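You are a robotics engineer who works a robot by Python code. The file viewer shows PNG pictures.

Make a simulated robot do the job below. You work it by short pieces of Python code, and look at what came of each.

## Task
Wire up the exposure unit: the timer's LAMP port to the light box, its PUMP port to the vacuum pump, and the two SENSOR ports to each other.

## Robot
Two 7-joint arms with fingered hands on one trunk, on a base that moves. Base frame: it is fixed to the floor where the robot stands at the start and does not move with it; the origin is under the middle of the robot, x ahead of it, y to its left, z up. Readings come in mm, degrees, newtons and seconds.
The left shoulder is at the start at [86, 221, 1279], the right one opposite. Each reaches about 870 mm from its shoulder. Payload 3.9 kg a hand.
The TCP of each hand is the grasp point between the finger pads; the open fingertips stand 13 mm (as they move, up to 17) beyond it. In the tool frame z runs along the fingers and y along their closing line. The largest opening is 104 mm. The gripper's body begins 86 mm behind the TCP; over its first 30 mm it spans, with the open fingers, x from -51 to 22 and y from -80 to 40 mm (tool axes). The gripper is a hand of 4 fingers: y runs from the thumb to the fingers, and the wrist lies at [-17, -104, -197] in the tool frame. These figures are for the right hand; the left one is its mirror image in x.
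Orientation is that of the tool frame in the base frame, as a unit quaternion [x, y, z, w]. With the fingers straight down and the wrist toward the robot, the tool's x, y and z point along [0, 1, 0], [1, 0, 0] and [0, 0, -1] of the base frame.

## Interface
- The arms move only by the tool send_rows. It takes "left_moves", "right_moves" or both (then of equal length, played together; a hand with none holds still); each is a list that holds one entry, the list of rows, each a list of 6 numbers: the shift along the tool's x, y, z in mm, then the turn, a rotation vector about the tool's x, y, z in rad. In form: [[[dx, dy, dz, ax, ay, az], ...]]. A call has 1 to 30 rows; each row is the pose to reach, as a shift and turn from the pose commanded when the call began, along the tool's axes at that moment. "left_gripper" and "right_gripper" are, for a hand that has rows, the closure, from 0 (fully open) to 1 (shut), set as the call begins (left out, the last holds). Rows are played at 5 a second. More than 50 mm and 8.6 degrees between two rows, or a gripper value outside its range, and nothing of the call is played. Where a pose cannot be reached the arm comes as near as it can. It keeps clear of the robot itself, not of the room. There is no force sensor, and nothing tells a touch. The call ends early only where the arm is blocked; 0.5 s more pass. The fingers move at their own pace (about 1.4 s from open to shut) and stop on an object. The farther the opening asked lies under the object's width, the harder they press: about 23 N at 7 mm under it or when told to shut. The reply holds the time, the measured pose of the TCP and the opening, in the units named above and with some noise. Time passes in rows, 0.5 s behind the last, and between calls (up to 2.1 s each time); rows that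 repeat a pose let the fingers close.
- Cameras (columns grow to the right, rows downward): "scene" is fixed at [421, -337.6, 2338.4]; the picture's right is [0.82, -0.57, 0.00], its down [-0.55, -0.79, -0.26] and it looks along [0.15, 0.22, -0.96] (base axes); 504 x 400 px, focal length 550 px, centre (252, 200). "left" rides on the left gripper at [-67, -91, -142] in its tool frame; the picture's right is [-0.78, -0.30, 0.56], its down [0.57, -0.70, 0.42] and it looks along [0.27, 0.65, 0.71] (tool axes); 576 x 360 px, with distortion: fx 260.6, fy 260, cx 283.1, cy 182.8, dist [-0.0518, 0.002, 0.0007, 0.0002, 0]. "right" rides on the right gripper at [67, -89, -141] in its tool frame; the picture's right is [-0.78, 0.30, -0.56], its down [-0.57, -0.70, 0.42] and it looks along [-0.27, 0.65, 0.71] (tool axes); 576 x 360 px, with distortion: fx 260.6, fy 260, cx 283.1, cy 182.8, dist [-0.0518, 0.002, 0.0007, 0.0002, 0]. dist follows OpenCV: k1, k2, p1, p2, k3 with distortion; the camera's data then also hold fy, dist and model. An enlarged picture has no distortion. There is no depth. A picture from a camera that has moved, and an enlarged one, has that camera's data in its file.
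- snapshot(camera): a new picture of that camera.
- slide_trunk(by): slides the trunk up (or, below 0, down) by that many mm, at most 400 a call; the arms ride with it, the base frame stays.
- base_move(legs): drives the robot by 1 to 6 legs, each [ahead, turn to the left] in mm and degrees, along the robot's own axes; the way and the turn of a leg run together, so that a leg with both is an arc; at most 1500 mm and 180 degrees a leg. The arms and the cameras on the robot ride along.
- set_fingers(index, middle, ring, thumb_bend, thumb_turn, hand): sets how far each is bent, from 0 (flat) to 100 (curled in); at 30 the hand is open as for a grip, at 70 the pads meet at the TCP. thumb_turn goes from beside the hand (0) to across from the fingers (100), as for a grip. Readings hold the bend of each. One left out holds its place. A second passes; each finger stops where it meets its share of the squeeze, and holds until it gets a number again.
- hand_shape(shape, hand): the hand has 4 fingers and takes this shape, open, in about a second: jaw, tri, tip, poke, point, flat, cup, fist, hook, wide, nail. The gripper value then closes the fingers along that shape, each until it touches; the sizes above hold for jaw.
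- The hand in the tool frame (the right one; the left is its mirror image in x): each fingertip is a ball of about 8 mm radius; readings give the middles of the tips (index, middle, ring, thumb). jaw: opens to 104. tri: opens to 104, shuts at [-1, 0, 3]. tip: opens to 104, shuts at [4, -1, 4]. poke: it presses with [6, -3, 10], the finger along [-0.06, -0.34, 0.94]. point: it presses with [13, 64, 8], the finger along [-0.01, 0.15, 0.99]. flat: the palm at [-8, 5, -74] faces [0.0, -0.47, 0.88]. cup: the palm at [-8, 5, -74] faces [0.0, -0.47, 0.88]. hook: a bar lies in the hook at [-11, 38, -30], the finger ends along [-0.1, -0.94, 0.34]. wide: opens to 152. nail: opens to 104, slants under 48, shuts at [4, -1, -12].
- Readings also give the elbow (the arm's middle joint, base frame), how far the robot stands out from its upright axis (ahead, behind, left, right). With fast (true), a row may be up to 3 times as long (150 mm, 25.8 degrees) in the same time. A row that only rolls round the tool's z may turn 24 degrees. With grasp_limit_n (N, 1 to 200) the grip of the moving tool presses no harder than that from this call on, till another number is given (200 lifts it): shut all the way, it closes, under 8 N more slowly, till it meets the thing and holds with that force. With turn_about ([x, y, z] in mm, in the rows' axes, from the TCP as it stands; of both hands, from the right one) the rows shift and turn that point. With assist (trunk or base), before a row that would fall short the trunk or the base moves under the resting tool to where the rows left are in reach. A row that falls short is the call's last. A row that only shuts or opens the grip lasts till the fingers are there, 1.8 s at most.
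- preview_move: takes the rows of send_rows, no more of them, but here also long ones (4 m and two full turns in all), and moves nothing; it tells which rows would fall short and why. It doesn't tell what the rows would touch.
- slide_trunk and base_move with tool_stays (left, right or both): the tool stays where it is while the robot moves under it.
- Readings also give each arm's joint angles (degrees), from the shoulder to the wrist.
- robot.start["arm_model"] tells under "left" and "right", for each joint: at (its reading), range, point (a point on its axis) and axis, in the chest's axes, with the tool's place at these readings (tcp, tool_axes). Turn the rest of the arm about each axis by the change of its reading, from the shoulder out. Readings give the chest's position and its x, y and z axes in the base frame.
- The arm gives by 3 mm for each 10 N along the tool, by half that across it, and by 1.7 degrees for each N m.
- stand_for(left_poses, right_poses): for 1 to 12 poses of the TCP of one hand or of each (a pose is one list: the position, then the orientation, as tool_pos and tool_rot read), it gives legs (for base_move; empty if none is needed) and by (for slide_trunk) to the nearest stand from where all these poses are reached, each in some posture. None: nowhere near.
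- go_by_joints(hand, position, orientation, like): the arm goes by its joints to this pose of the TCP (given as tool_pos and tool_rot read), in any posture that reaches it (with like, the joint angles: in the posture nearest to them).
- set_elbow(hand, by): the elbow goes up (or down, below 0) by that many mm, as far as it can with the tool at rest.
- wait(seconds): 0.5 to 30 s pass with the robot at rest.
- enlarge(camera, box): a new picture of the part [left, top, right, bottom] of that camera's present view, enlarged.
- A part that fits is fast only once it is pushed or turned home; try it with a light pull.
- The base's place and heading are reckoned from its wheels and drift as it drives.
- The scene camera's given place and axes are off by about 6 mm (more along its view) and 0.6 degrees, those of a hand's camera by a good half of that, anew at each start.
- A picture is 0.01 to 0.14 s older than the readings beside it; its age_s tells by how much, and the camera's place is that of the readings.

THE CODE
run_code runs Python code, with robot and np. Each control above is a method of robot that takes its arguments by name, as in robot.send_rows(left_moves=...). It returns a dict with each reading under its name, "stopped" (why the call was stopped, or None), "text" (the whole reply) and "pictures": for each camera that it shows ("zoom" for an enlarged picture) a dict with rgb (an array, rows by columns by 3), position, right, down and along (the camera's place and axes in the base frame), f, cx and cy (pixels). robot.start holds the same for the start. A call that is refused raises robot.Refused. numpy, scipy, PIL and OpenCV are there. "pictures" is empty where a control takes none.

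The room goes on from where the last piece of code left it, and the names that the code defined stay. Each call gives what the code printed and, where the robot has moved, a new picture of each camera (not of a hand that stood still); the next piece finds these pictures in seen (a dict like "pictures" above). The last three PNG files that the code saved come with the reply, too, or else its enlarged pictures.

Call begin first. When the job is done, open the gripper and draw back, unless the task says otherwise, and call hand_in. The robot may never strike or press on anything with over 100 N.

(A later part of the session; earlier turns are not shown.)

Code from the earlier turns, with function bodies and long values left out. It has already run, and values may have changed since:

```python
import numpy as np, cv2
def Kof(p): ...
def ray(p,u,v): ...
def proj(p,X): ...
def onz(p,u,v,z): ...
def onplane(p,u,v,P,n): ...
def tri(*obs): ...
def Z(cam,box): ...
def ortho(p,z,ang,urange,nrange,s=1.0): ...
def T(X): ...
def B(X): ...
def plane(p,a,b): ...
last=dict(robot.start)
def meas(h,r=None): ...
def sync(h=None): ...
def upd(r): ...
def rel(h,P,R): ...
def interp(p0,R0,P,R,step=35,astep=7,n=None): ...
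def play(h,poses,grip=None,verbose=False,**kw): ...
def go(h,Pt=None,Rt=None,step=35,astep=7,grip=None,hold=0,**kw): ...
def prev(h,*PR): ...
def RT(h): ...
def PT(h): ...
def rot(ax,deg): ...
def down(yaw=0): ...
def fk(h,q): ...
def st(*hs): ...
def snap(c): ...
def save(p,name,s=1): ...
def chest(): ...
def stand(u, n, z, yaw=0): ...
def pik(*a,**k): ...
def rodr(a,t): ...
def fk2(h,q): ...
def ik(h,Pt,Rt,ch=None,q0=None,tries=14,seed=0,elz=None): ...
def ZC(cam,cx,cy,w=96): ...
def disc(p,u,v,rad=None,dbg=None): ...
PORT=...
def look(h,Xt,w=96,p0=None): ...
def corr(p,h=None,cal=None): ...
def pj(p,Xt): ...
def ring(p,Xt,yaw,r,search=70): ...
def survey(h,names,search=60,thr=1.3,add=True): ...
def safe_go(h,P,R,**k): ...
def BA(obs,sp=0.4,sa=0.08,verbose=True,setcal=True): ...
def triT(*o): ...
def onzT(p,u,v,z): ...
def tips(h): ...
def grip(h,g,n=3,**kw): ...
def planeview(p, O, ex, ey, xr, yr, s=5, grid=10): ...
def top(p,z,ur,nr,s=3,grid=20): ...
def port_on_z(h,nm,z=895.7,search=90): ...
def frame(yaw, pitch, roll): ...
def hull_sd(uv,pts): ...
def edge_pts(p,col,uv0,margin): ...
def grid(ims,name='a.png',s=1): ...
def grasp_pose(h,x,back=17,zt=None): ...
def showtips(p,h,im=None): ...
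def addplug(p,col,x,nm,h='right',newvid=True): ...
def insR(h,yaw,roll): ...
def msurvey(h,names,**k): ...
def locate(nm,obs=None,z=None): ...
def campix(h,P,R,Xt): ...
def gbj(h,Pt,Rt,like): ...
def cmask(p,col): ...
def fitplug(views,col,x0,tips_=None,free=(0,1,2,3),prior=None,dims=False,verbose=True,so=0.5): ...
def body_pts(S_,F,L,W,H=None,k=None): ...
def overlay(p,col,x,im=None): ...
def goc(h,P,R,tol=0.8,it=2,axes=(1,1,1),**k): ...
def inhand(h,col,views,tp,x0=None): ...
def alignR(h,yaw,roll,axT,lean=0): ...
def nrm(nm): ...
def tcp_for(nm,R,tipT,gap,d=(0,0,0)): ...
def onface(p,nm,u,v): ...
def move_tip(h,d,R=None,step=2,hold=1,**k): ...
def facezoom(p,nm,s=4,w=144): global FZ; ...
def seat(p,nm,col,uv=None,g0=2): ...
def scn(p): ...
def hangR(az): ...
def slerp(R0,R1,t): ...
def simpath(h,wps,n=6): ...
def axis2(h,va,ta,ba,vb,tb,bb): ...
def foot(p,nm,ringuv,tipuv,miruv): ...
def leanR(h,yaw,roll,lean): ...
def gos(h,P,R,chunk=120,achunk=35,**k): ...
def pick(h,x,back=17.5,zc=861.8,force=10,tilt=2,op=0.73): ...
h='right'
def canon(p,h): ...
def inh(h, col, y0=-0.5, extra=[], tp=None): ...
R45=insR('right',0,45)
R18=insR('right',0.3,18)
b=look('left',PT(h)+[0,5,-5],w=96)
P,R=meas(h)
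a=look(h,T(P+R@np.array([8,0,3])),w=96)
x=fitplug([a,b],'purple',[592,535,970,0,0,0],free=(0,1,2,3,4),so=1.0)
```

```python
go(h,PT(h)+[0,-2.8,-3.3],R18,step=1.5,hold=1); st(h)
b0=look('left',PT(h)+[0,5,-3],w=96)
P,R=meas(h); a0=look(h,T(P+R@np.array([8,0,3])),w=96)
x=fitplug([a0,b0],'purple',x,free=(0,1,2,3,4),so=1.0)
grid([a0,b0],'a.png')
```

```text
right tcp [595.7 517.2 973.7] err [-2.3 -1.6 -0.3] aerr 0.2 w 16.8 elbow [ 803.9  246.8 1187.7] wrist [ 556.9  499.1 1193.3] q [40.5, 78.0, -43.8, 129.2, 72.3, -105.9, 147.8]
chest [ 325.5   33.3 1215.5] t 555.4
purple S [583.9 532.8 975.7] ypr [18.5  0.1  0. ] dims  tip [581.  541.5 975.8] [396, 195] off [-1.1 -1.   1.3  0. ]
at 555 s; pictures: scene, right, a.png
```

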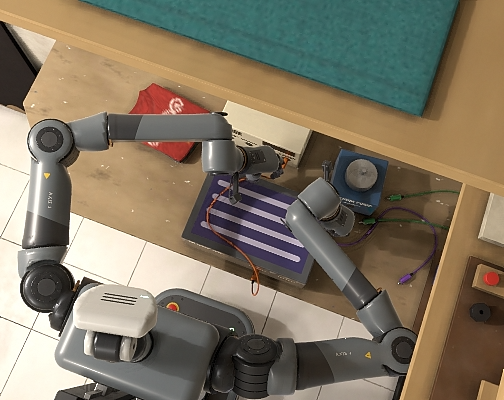

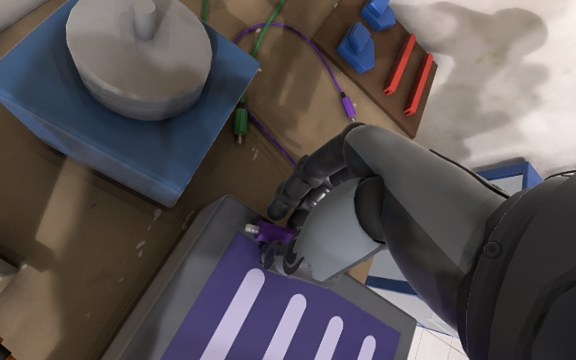

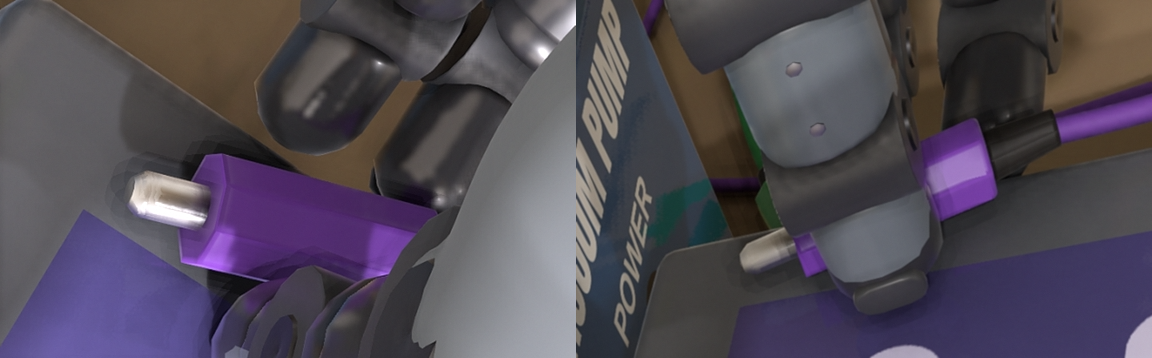

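```python
grip(h,1.0,n=6,grasp_limit_n=5); st(h); tips(h)
b0=look('left',PT(h)+[0,5,-3],w=96)
P,R=meas(h); a0=look(h,T(P+R@np.array([8,0,3])),w=96)
save(a0,'a.png',2); save(b0,'b.png',2)
```

```text
right tcp [596.  517.1 973.7] err [-2.  -1.7 -0.3] aerr 0.2 w 13.5 elbow [ 803.9  246.8 1187.7] wrist [ 557.   499.1 1193.3] q [40.5, 78.0, -43.8, 129.2, 72.3, -105.9, 147.8]
chest [ 325.7   33.3 1215.5] t 557.0
tri 13.5 [67.0, 65.0, 100.0, 65.0, 100.0] [[7.6, 12.8, 2.6], [-11.3, 15.3, 3.9], [-30.3, -6.7, -60.9], [0.4, -13.3, 1.7]]
at 557 s; pictures: scene, right, a.png, b.png
```

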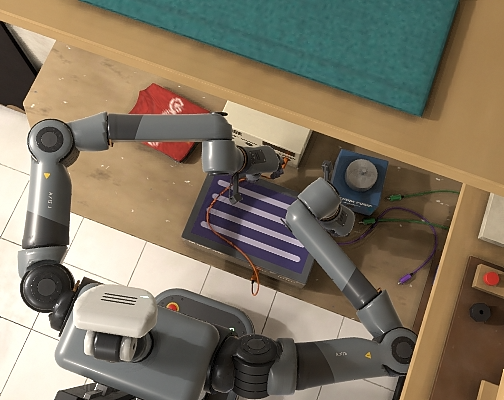

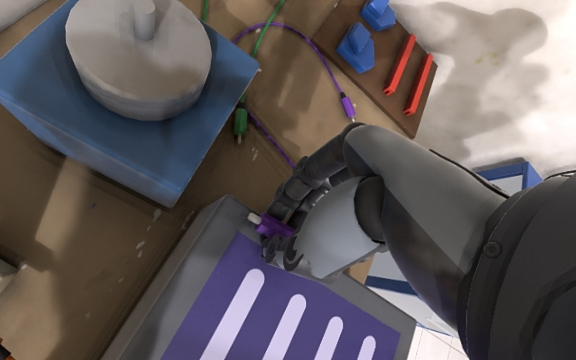

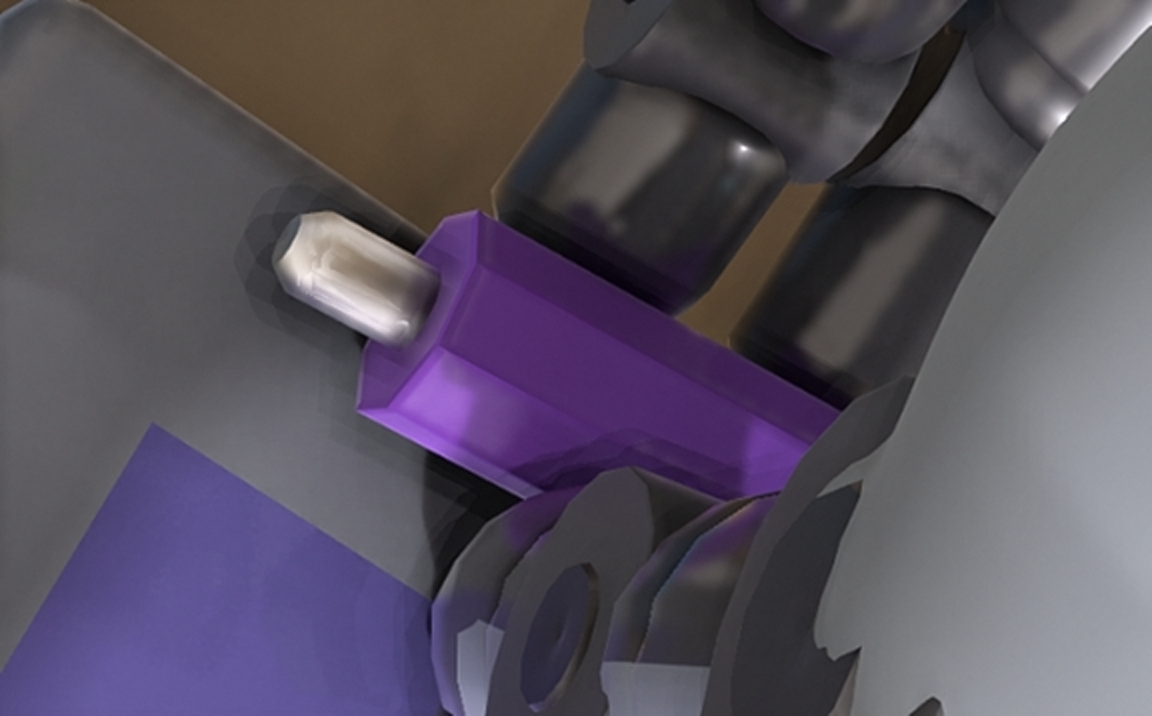

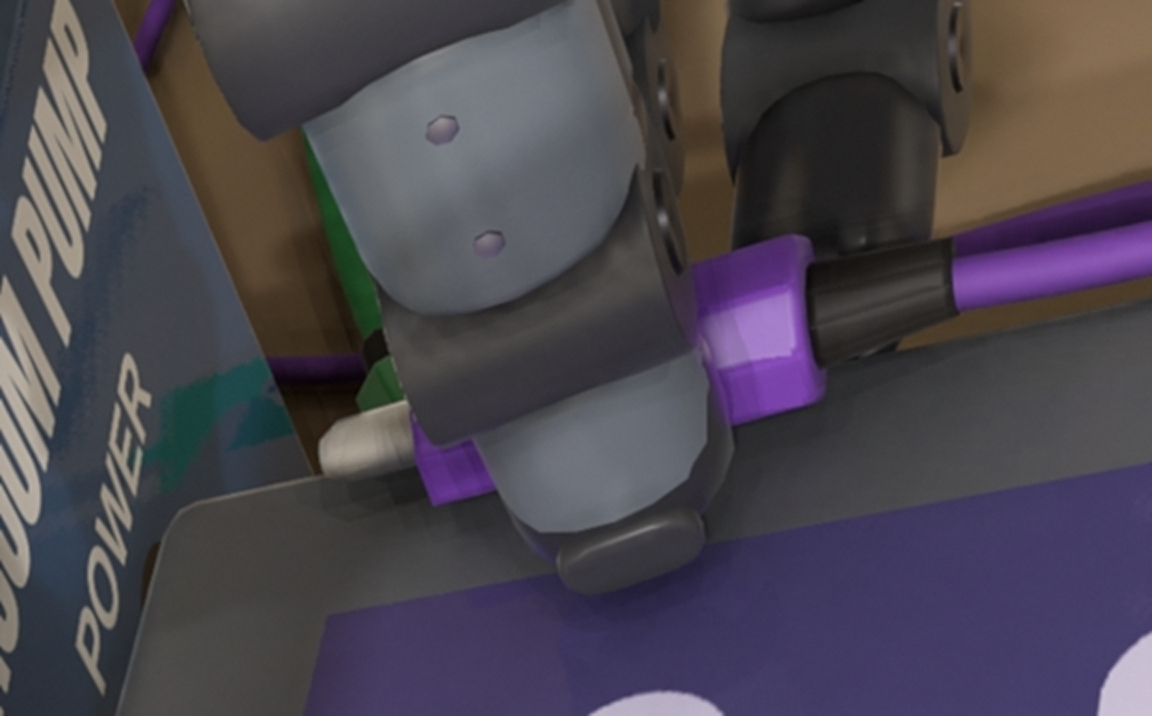

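```python
grip(h,1.0,n=4,grasp_limit_n=14); st(h); tips(h)
go(h,PT(h)+[4,0,12],R18,step=4,hold=1); 
go(h,PT(h)+[12,0,3],R45,step=4,astep=4,hold=1); st(h); tips(h)
gos('left',[470,560,1030],down(-45))
b0=look('left',PT(h)+[0,5,-3],w=96)
P,R=meas(h); a0=look(h,T(P+R@np.array([8,0,3])),w=96)
save(a0,'a.png',2); save(b0,'b.png',2)
```

```text
right tcp [596.1 517.2 973.7] err [-1.9 -1.6 -0.3] aerr 0.2 w 11.1 elbow [ 803.9  246.8 1187.7] wrist [ 557.   499.1 1193.3] q [40.5, 78.0, -43.8, 129.2, 72.3, -105.9, 147.8]
chest [ 325.7   33.3 1215.5] t 557.9
tri 11.1 [67.0, 66.0, 100.0, 66.0, 100.0] [[8.0, 12.5, 2.5], [-11.3, 14.2, 4.5], [-31.1, -5.4, -63.8], [-0.2, -12.4, 2.6]]
right tcp [611.1 518.4 989.4] err [-3.  -0.4  0.4] aerr 0.1 w 10.8 elbow [ 831.   180.7 1238.1] wrist [ 675.7  501.8 1202.3] q [24.4, 92.8, -27.0, 123.3, 97.6, -79.4, 129.6]
chest [ 323.7   34.5 1219.6] t 560.9
tri 10.8 [67.0, 66.0, 100.0, 66.0, 100.0] [[8.7, 11.9, 3.9], [-11.2, 13.3, 2.7], [-31.1, -5.4, -63.8], [-0.2, -12.4, 2.6]]
left tcp [ 467.7  559.9 1028.2] err [-2.3 -0.1 -1.8] aerr 0.3 w 26.1 elbow [  58.   404.9 1278.8] wrist [ 381.1  498.6 1225.3] q [94.3, 33.1, -82.1, 85.3, -99.1, 50.2, -148.8]
chest [ 324.    34.5 1219.6] t 561.8
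at 562 s; pictures: scene, right, left, a.png, b.png
```

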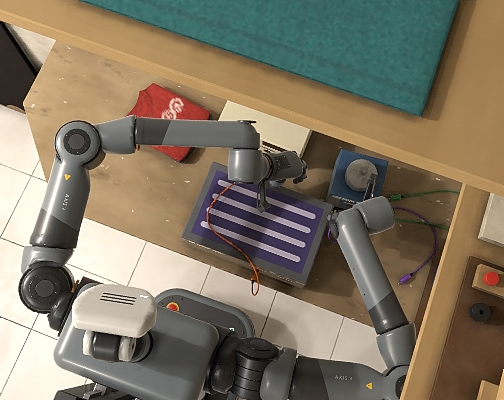

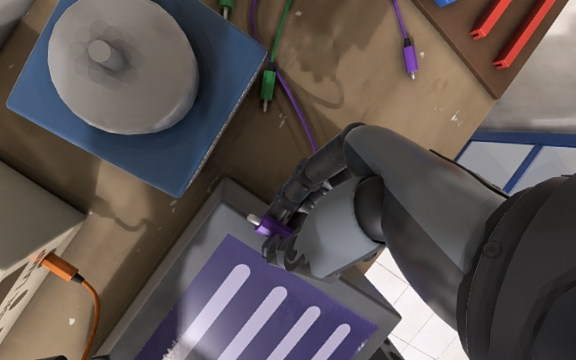

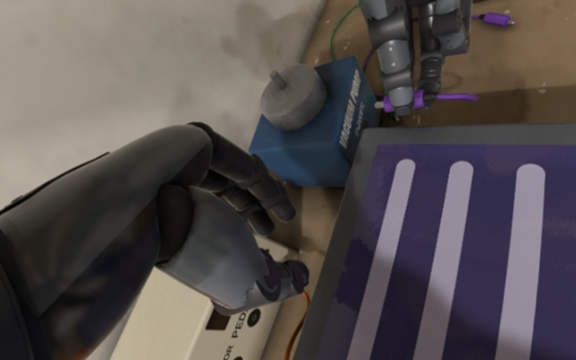

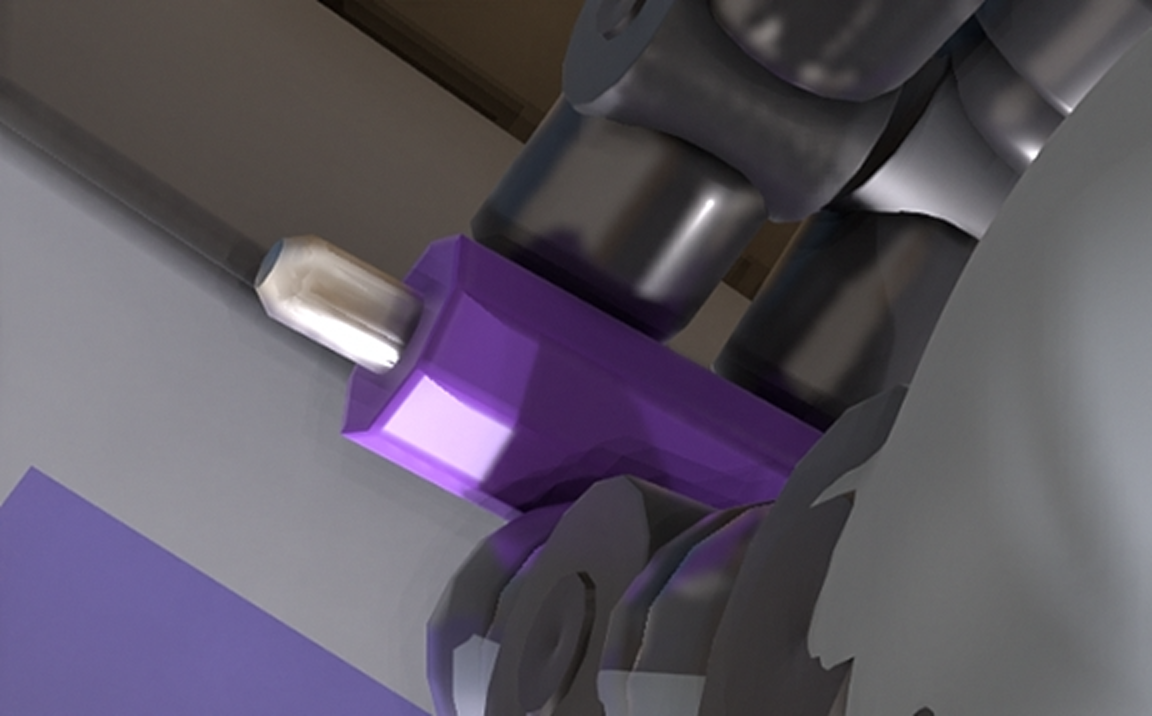

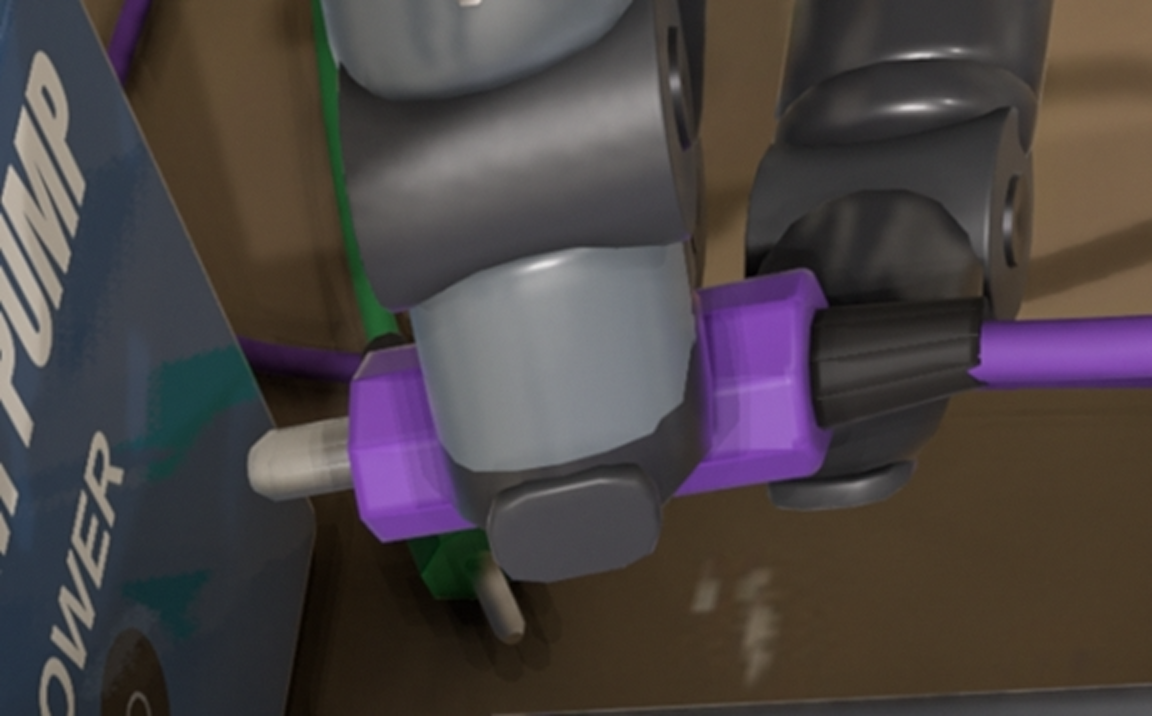

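```python
tipT,axT=axis2(h,a0,(268/2,263/2),(405/2,335/2),b0,(250/2,467/2),(352/2,453/2))
t2,a2,ims=inh(h,'purple',extra=[b0],tp=[(268/2,263/2),(250/2,467/2)]); print(t2,a2)
grid(ims,'a.png')
```

```text
tip [604.8 544.7 988.7] [0.1 0.1] axis [-0.088, 0.995, 0.054] cond 0.83 | tool tip [27.  -5.   5.6] axis [0.995, -0.101, 0.023]
shoulder [17.9 -4.9  4.7] axis [0.996, -0.073, 0.058] at x=0 [ 0.  -3.6  3.7] yaw/pitch [ 4.2 -3.3]
[27.  -5.6  5.3] [ 1.  -0.1  0.1]
at 562 s; pictures: a.png
```

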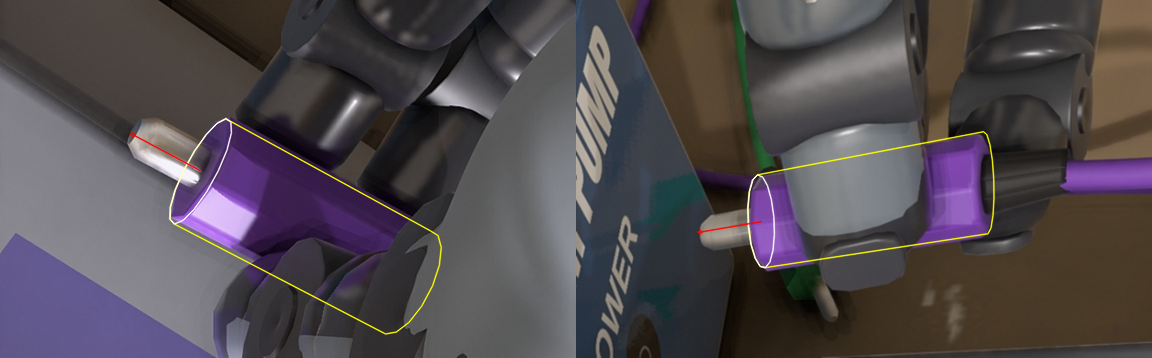

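```python
tipT=np.array([27,-4.5,5.2]); axT=np.array([0.995,-0.09,0.04]); axT/=np.linalg.norm(axT)
RI=alignR(h,5.7,56,axT); print(RI@axT)
Pg=tcp_for('VP',RI,tipT,18); print(Pg)
gos(h,[655,530,990],RI,step=15,astep=5)
gos('left',[500,600,1030],down(-38))
gos(h,Pg+[2,-8,25],RI,step=20); goc(h,Pg,RI,step=8,hold=1); st(h)
pl=snap('left'); im=facezoom(pl,'VP'); save(im,'a.png')
zl=look('left',PORT['VP']-8*nrm('VP'),w=96); save(zl,'b.png',2)
```

```text
[-0.1  1.   0. ]
[655.6 549.7 899.4]
right tcp [653.5 530.9 990.4] err [-1.5  0.9  0.4] aerr 0.3 w 10.8 elbow [ 824.9  182.1 1233.5] wrist [ 756.2  525.4 1188.1] q [21.8, 91.8, -24.5, 109.4, 110.0, -80.4, 113.5]
chest [ 324.1   34.6 1219.6] t 562.9
left tcp [ 497.1  600.9 1028.3] err [-2.9  0.9 -1.7] aerr 0.6 w 26.1 elbow [ 104.5  404.5 1275. ] wrist [ 419.5  529.9 1226.8] q [96.0, 24.0, -82.2, 71.3, -99.2, 52.2, -146.5]
chest [ 324.1   34.3 1219.6] t 563.8
right tcp [655.9 540.9 923.3] err [-1.7 -0.8 -1.1] aerr 0.2 w 10.8 elbow [ 824.5  195.  1192.3] wrist [ 757.9  536.2 1121.5] q [21.7, 83.5, -30.2, 104.5, 101.6, -77.6, 111.5]
chest [ 323.6   34.2 1219.6] t 565.1
right tcp [655.8 549.8 900.1] err [-2.1 -0.5  0.8] aerr 0.1 w 10.7 elbow [ 818.5  205.9 1174.8] wrist [ 758.2  544.9 1097.7] q [22.8, 79.6, -32.5, 101.1, 98.5, -77.1, 110.5]
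chest [ 323.7   34.3 1219.6] t 567.2
ring [387.9 152.9   0.4   3.5] origin 320 95
at 567 s; pictures: scene, right, left, a.png, b.png
```

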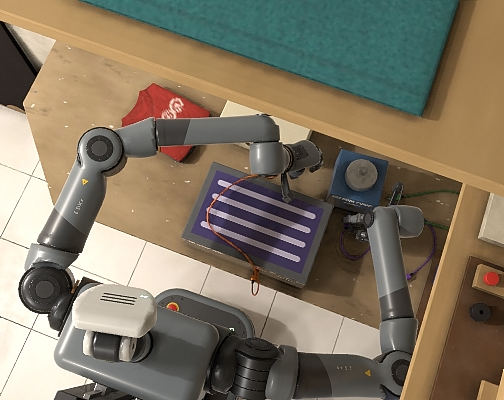

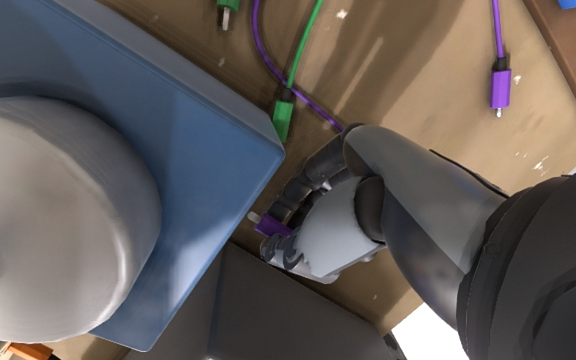

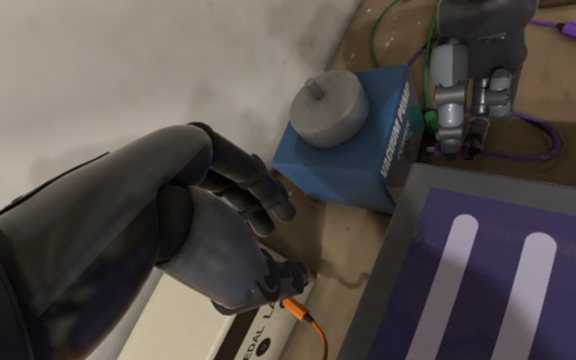

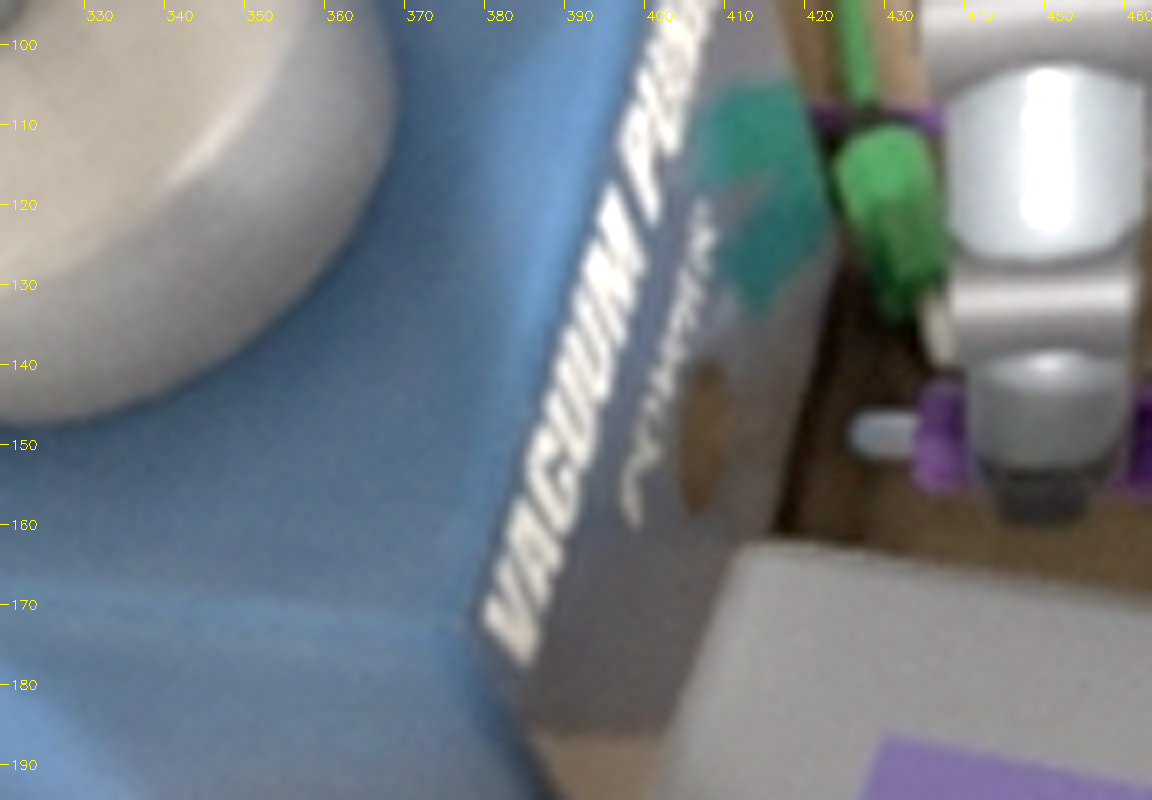

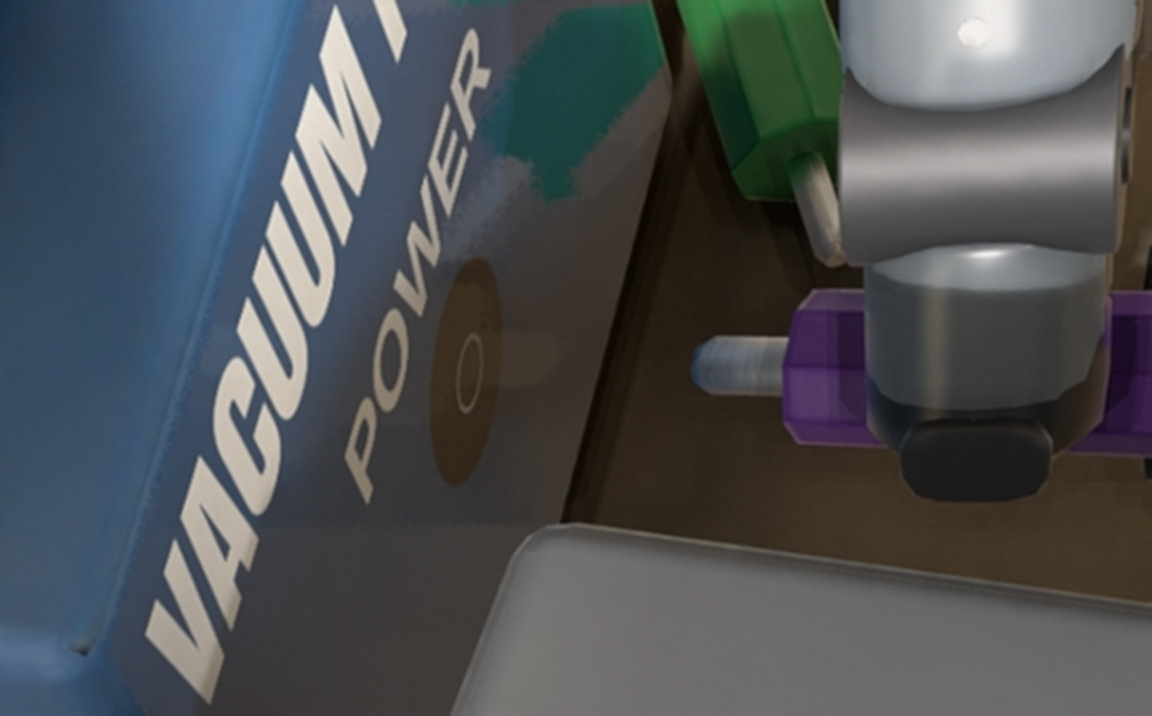

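```python
def lat(p,nm,ringuv,tipuv,Xtip):
    # plane through the camera, the ring and the approach direction; returns its normal and how far the tip must move along it
    pc=corr(p); o=T(pc['position']); rr=T(ray(pc,*ringuv)[1]); rt=T(ray(pc,*tipuv)[1]); rt/=np.linalg.norm(rt)
    m=np.cross(rr,nrm(nm)); m/=np.linalg.norm(m); X=o+rt*((Xtip-o)@rt)
    return m,m@(o-X)
def tipnow(h):
    P,R=meas(h); return T(P+R@tipT)
def solve2(nm,*cs):
    A=np.array([c[0] for c in cs]+[nrm(nm)]); b=np.array([c[1] for c in cs]+[0]); return np.linalg.lstsq(A,b,rcond=None)[0]
X1=tipnow(h); c1=lat(zl,'VP',(470/2,373/2),(693/2,366/2),X1); print(X1,c1, onface(zl,'VP',470/2,373/2))
go(h,PT(h)-52*nrm('VP'),RI,step=12,hold=2); st(h); X2=tipnow(h)
pr=snap('right'); print(pj(pr,PORT['VP']),pj(pr,X2))
zr=look('right',PORT['VP']-30*nrm('VP'),w=150); save(zr,'a.png',2)
```

```text
[648.5 576.6 899.5] (array([0.9, 0.1, 0.5]), np.float64(-1.261447229170244)) [644.3 594.3 901.2]
right tcp [660.4 496.7 898.7] err [-2.6 -1.8 -0.6] aerr 0.1 w 10.0 elbow [ 831.5  168.  1215.4] wrist [ 763.4  492.5 1096.5] q [11.4, 90.2, -28.0, 111.4, 103.6, -69.2, 110.2]
chest [ 323.8   34.7 1219.6] t 568.8
[140.7 164.3] [245.4 219.8]
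at 569 s; pictures: scene, right, a.png
```

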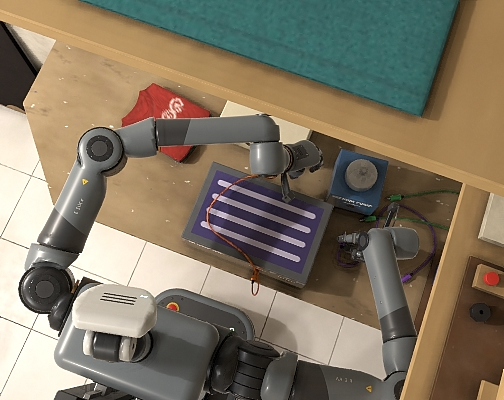

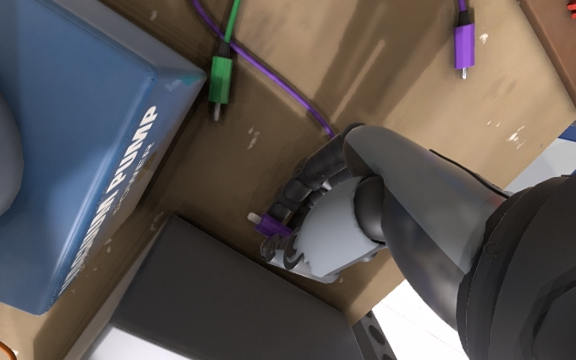

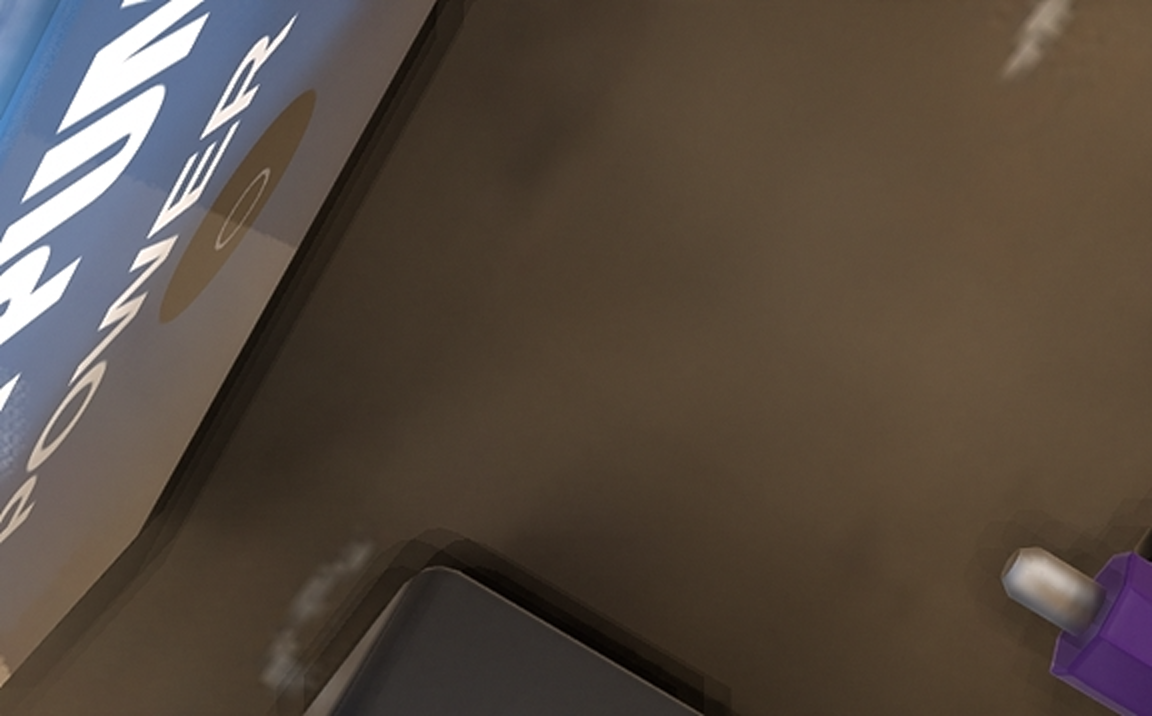

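```python
c2=lat(zr,'VP',(243/2,208/2),(1011/2,566/2),X2); print(X2,c2, onface(zr,'VP',243/2,208/2), pj(zr,X2)*2)
a_=nrm('VP'); dX=X2-X1; dX-=a_*(dX@a_); print('drift',dX)
# offsets relative to the pose X1
d=solve2('VP',c1,(c2[0],c2[1]+c2[0]@dX)); print('move from X1',d)
print(triT((zl,470/2,373/2),(zr,243/2,208/2)))
```

```text
[653.1 523.6 898.1] (array([ 0.9,  0.1, -0.4]), np.float64(-3.552173725037548)) [641.8 594.  893.8] [995.2 578.1]
drift [-0.6 -0.1 -1.4]
move from X1 [-2.8 -0.3  2.2]
(array([644.9, 593.9, 900.3]), array([0.7, 0.7]))
at 569 s; pictures: none, as the robot has not moved
```

```python
Xt=X1+d+12.5*a_
goc(h,Xt-RI@tipT-10*a_,RI,step=10,hold=1); goc(h,Xt-RI@tipT,RI,step=3,hold=1,tol=0.5); st(h); X3=tipnow(h); print(X3,Xt)
zl=look('left',PORT['VP']-4*nrm('VP'),w=64); 
im=zl['rgb'].astype(np.float32); im=np.clip((im/np.percentile(im,97))**0.9*255,0,255).astype(np.uint8); save(im,'a.png',2)
pl=snap('left'); save(facezoom(pl,'VP',w=72),'b.png',2)
```

```text
right tcp [651.6 561.6 902.3] err [-2.8 -1.7  0.2] aerr 0.2 w 12.4 elbow [ 811.8  215.3 1163.3] wrist [ 754.   558.1 1100.1] q [25.2, 77.0, -32.9, 98.8, 97.2, -79.0, 110.8]
chest [ 323.9   34.6 1219.6] t 573.7
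[644.3 588.4 901.7] [644.5 588.8 901.8]
ring [387.7 152.9   0.5   3.1] origin 363 120
at 574 s; pictures: scene, right, a.png, b.png
```

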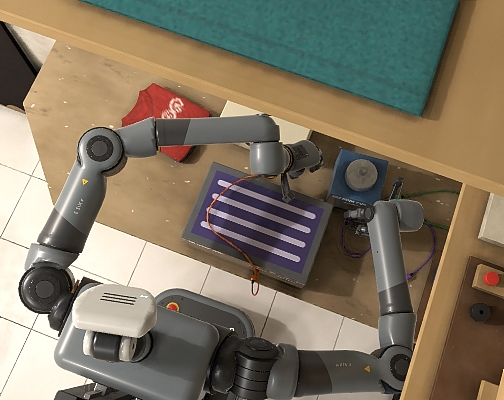

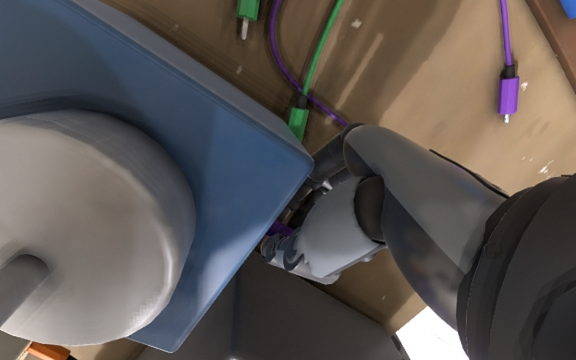

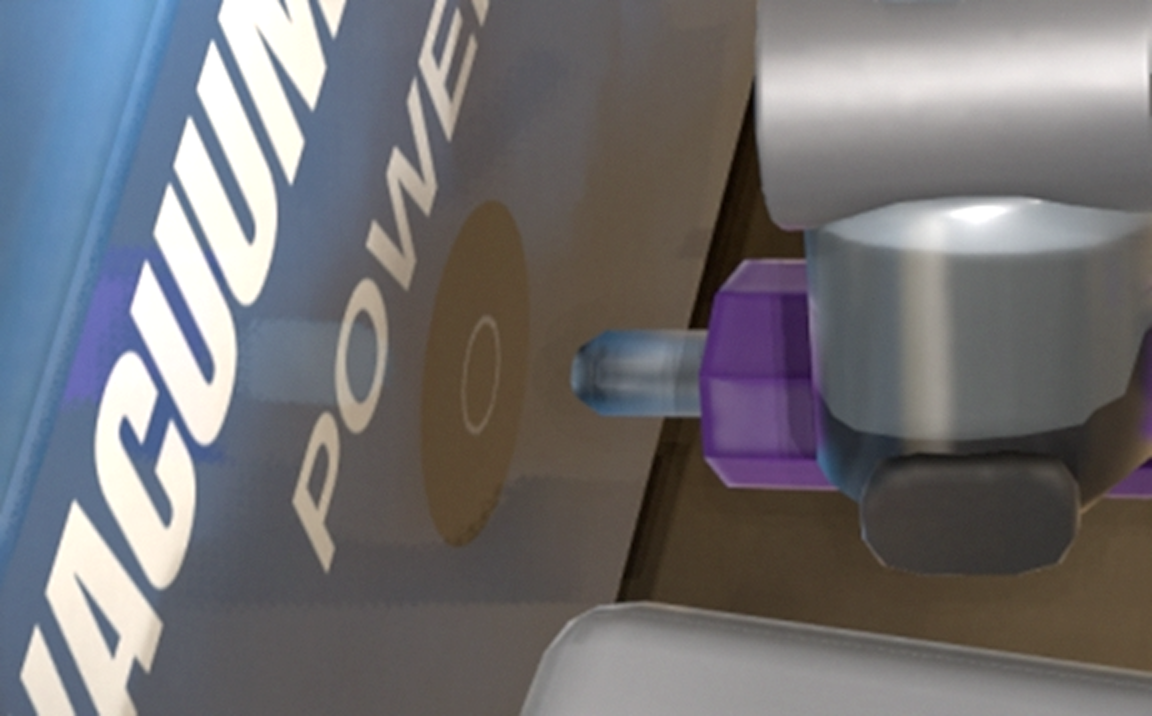

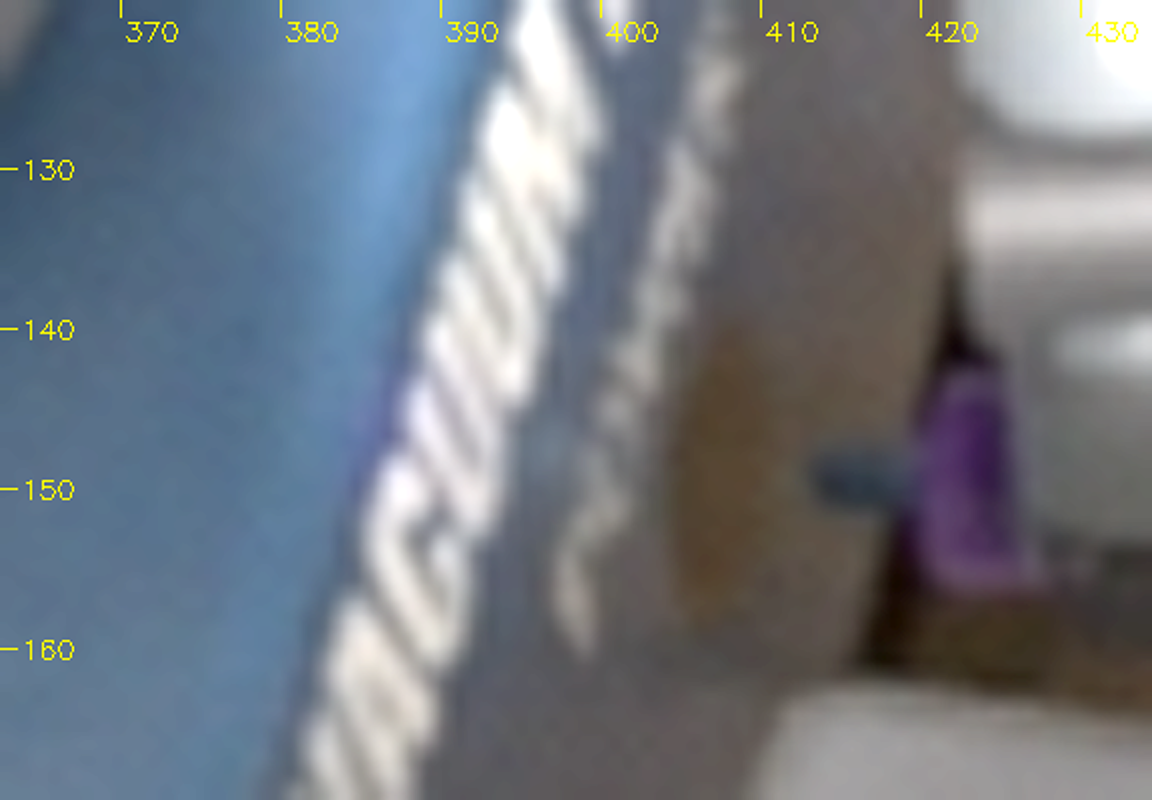

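```python
def feed(h,nm,steps,obs=None,w=64,e0=None,lim=4.5):
    a=nrm(nm); ims=[]
    e0=T(meas(h)[0])-PT(h) if e0 is None else e0
    for s in steps:
        go(h,PT(h)+s*a,RT(h),step=1.5,hold=1); e=T(meas(h)[0])-PT(h)-e0
        print('step %.1f'%s,'tcp',T(meas(h)[0]),'de',e,'along %.1f'%(e@a),'w',last[h+'_opening'] if h+'_opening' in last else '')
        if obs:
            z=look(obs,PORT[nm]-6*a,w=w); im=z['rgb'].astype(np.float32); ims.append(np.clip((im/np.percentile(im,97))**0.9*255,0,255).astype(np.uint8))
        if -e@a>lim: break
    return ims
print([k for k in last.keys() if k.startswith('right')])
PORT['VP']=np.array([644.9,593.9,900.3])
go(h,PT(h)+[-0.3,0,-0.2],RI,hold=1); E0=np.array([-2.6,-1.4,0.2])
ims=feed(h,'VP',[4,3,2,2],obs='left',e0=E0,lim=3); grid(ims,'a.png')
```

```text
['right_tool_pos', 'right_tool_rot', 'right_gripper_width', 'right_shape', 'right_bend', 'right_fingertips', 'right_joint angles', 'right_elbow', "right joints allow a turn about the tool's z of", 'right hand out of reach, approached as far as the arm can']
step 4.0 tcp [651.8 566.9 901.4] de [ 0.7  1.1 -0.7] along 1.0 w 
step 3.0 tcp [650.4 568.5 900.8] de [-0.4 -0.4 -1.3] along -0.3 w 
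step 2.0 tcp [650.4 570.3 902. ] de [-0.2 -0.6 -0.1] along -0.5 w 
step 2.0 tcp [651.1 570.8 901.8] de [ 0.7 -2.1 -0.3] along -2.1 w
at 578 s; pictures: scene, right, a.png
```

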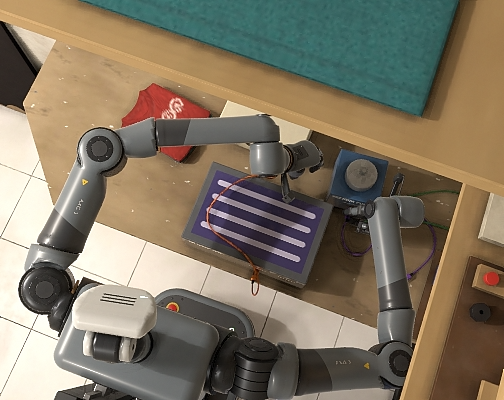

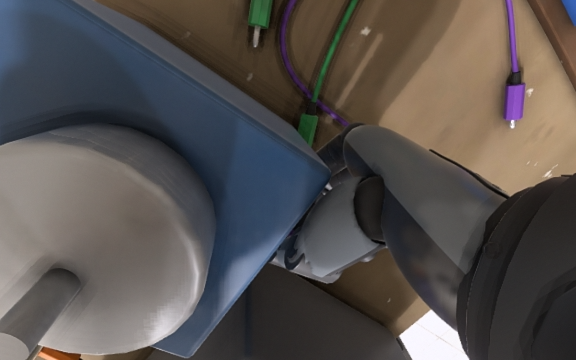

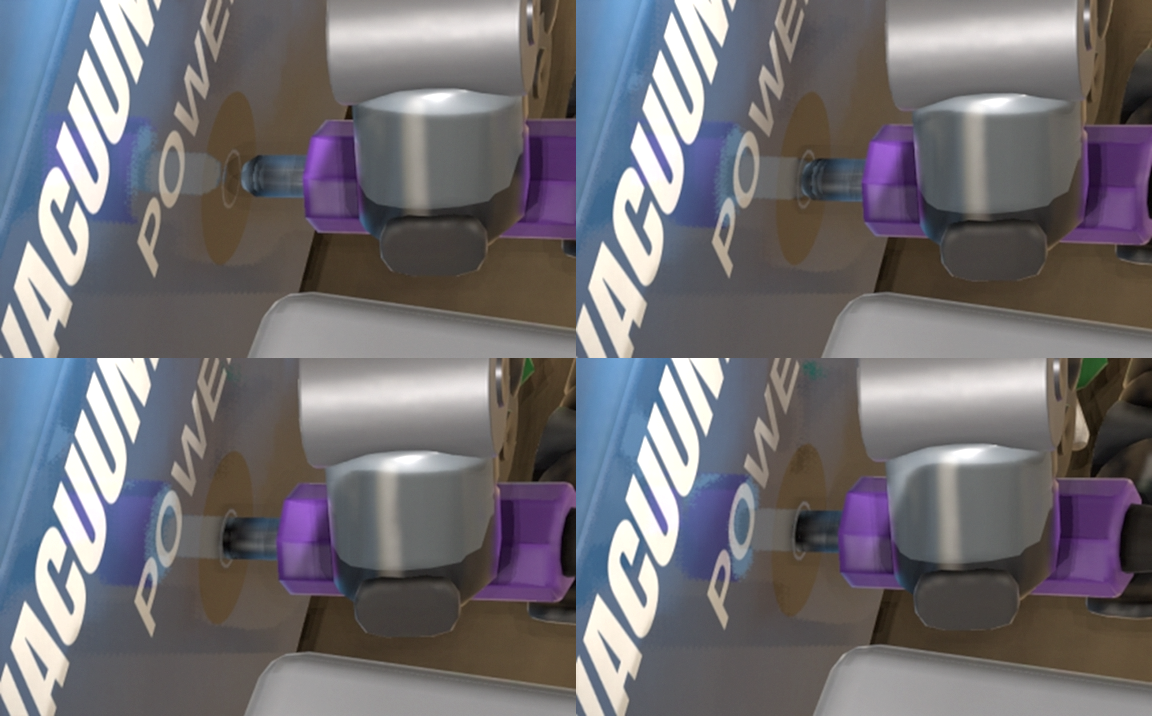

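```python
Rh=down(-40)@rot([1,0,0],-28); print(Rh[:,2])
simpath('left',[([560,640,1050],Rh),([620,680,1040],Rh),([620,680,1003],Rh)])
print(campix('left',[620,680,1007],Rh,PORT['VP']))
print(prev('left',([560,640,1050],Rh),([620,680,1040],Rh),([620,680,1003],Rh)).split('\n')[0])
pl=snap('left'); save(top(pl,993,(580,700),(600,720),s=6,grid=10),'a.png')
```

```text
[ 0.3  0.4 -0.9]
[ 560  640 1050] m 28 [ 105.   21.  -94.   77. -136.   30. -103.] elbow [ 132.  400. 1310.] wrist [ 429.  510. 1175.]
[ 620  680 1040] m 27 [ 107.    4. -101.   49. -115.   19. -118.] elbow [ 214.  385. 1287.] wrist [ 489.  550. 1165.]
[ 620  680 1003] m 24 [ 103.    1. -102.   46. -123.   19. -112.] elbow [ 220.  385. 1265.] wrist [ 489.  550. 1128.]
(array([507., 339.]), array([ 578.,  525., 1090.]))
every row is in reach
at 578 s; pictures: scene, a.png
```

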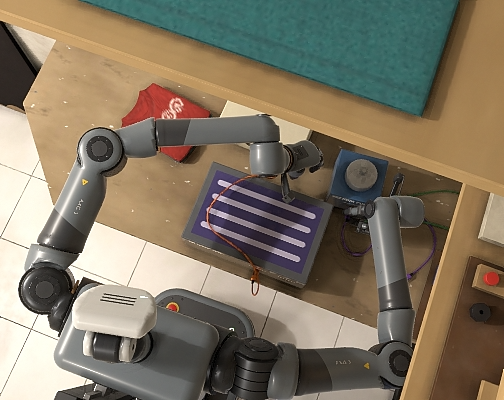

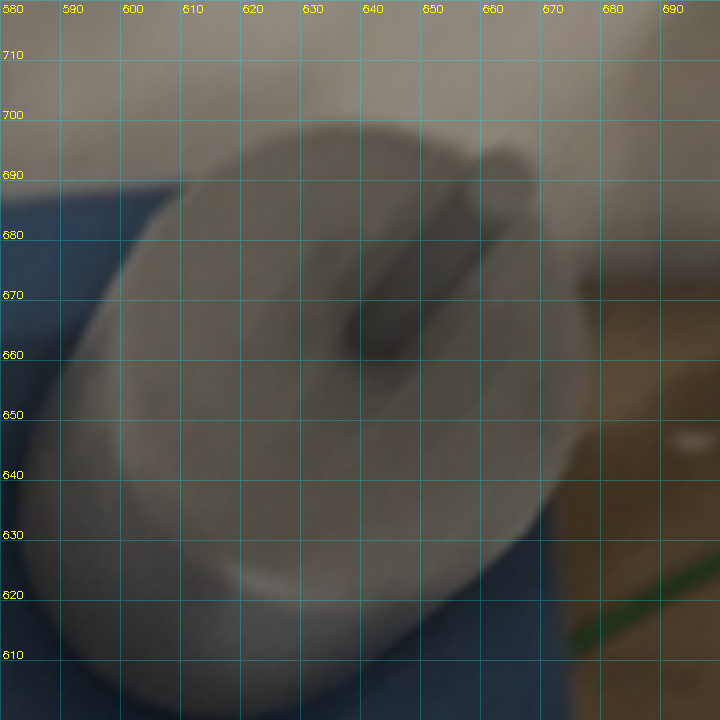

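```python
gos('left',[560,640,1055],Rh,grip=1.0,grasp_limit_n=200)
goc('left',[616,676,1035],Rh,step=20,hold=1); st('left')
go('left',PT('left')+[0,0,-20],Rh,step=7,hold=1); st('left')
za=look('left',[625,668,1000],w=160)
for i in range(6):
    go('left',PT('left')+[0,0,-3],Rh,step=3,hold=1); e=T(meas('left')[0])-PT('left'); print(PT('left'),e)
    if e[2]>4.2: break
zb=look('left',[625,668,1000],w=160); zc=look('left',PORT['VP']-6*nrm('VP'),w=96)
grid([za,zb]+([zc] if zc else []),'a.png'); st(h)
```

```text
left tcp [ 556.8  638.8 1053.1] err [-3.2 -1.2 -1.9] aerr 0.3 w 0.0 elbow [ 106.   408.7 1264.3] wrist [ 425.3  509.6 1177.5] q [94.4, 22.7, -81.7, 77.6, -137.3, 34.8, -115.9]
chest [ 325.3   34.1 1218.6] t 579.6
left tcp [ 615.1  676.4 1037.1] err [-1.2  0.3 -1. ] aerr 0.3 w 0.0 elbow [ 186.6  398.  1243.9] wrist [ 483.8  546.3 1160.8] q [95.4, 6.9, -83.2, 52.2, -128.0, 27.0, -127.2]
chest [ 325.4   34.1 1218.6] t 583.3
left tcp [ 615.8  675.1 1016.9] err [-0.5 -1.  -1.2] aerr 0.3 w 0.0 elbow [ 188.3  396.8 1235.9] wrist [ 484.2  546.4 1141.1] q [93.9, 5.6, -84.0, 51.1, -130.8, 25.9, -125.1]
chest [ 325.4   34.1 1218.6] t 584.5
[ 616.3  676.1 1015.1] [ 0.2  0.2 -1.8]
[ 616.3  676.1 1012.1] [-0.3  0.5 -1.3]
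[ 616.3  676.1 1009.1] [-1.2 -0.5 -1.6]
[ 616.3  676.1 1006.1] [-0.1 -0.2  0.3]
[ 616.3  676.1 1003.1] [-0.3 -0.3  3. ]
[ 616.3  676.1 1000.1] [-2.8 -0.5  5.9]
right tcp [650.1 571.4 903.4] err [-2.9 -2.8  1.5] aerr 0.2 w 11.5 elbow [ 808.2  223.  1159.6] wrist [ 751.6  566.4 1100.3] q [27.2, 75.0, -33.7, 96.4, 96.3, -80.1, 110.5]
chest [ 322.6   32.3 1218.9] t 589.9
at 590 s; pictures: scene, left, a.png
```

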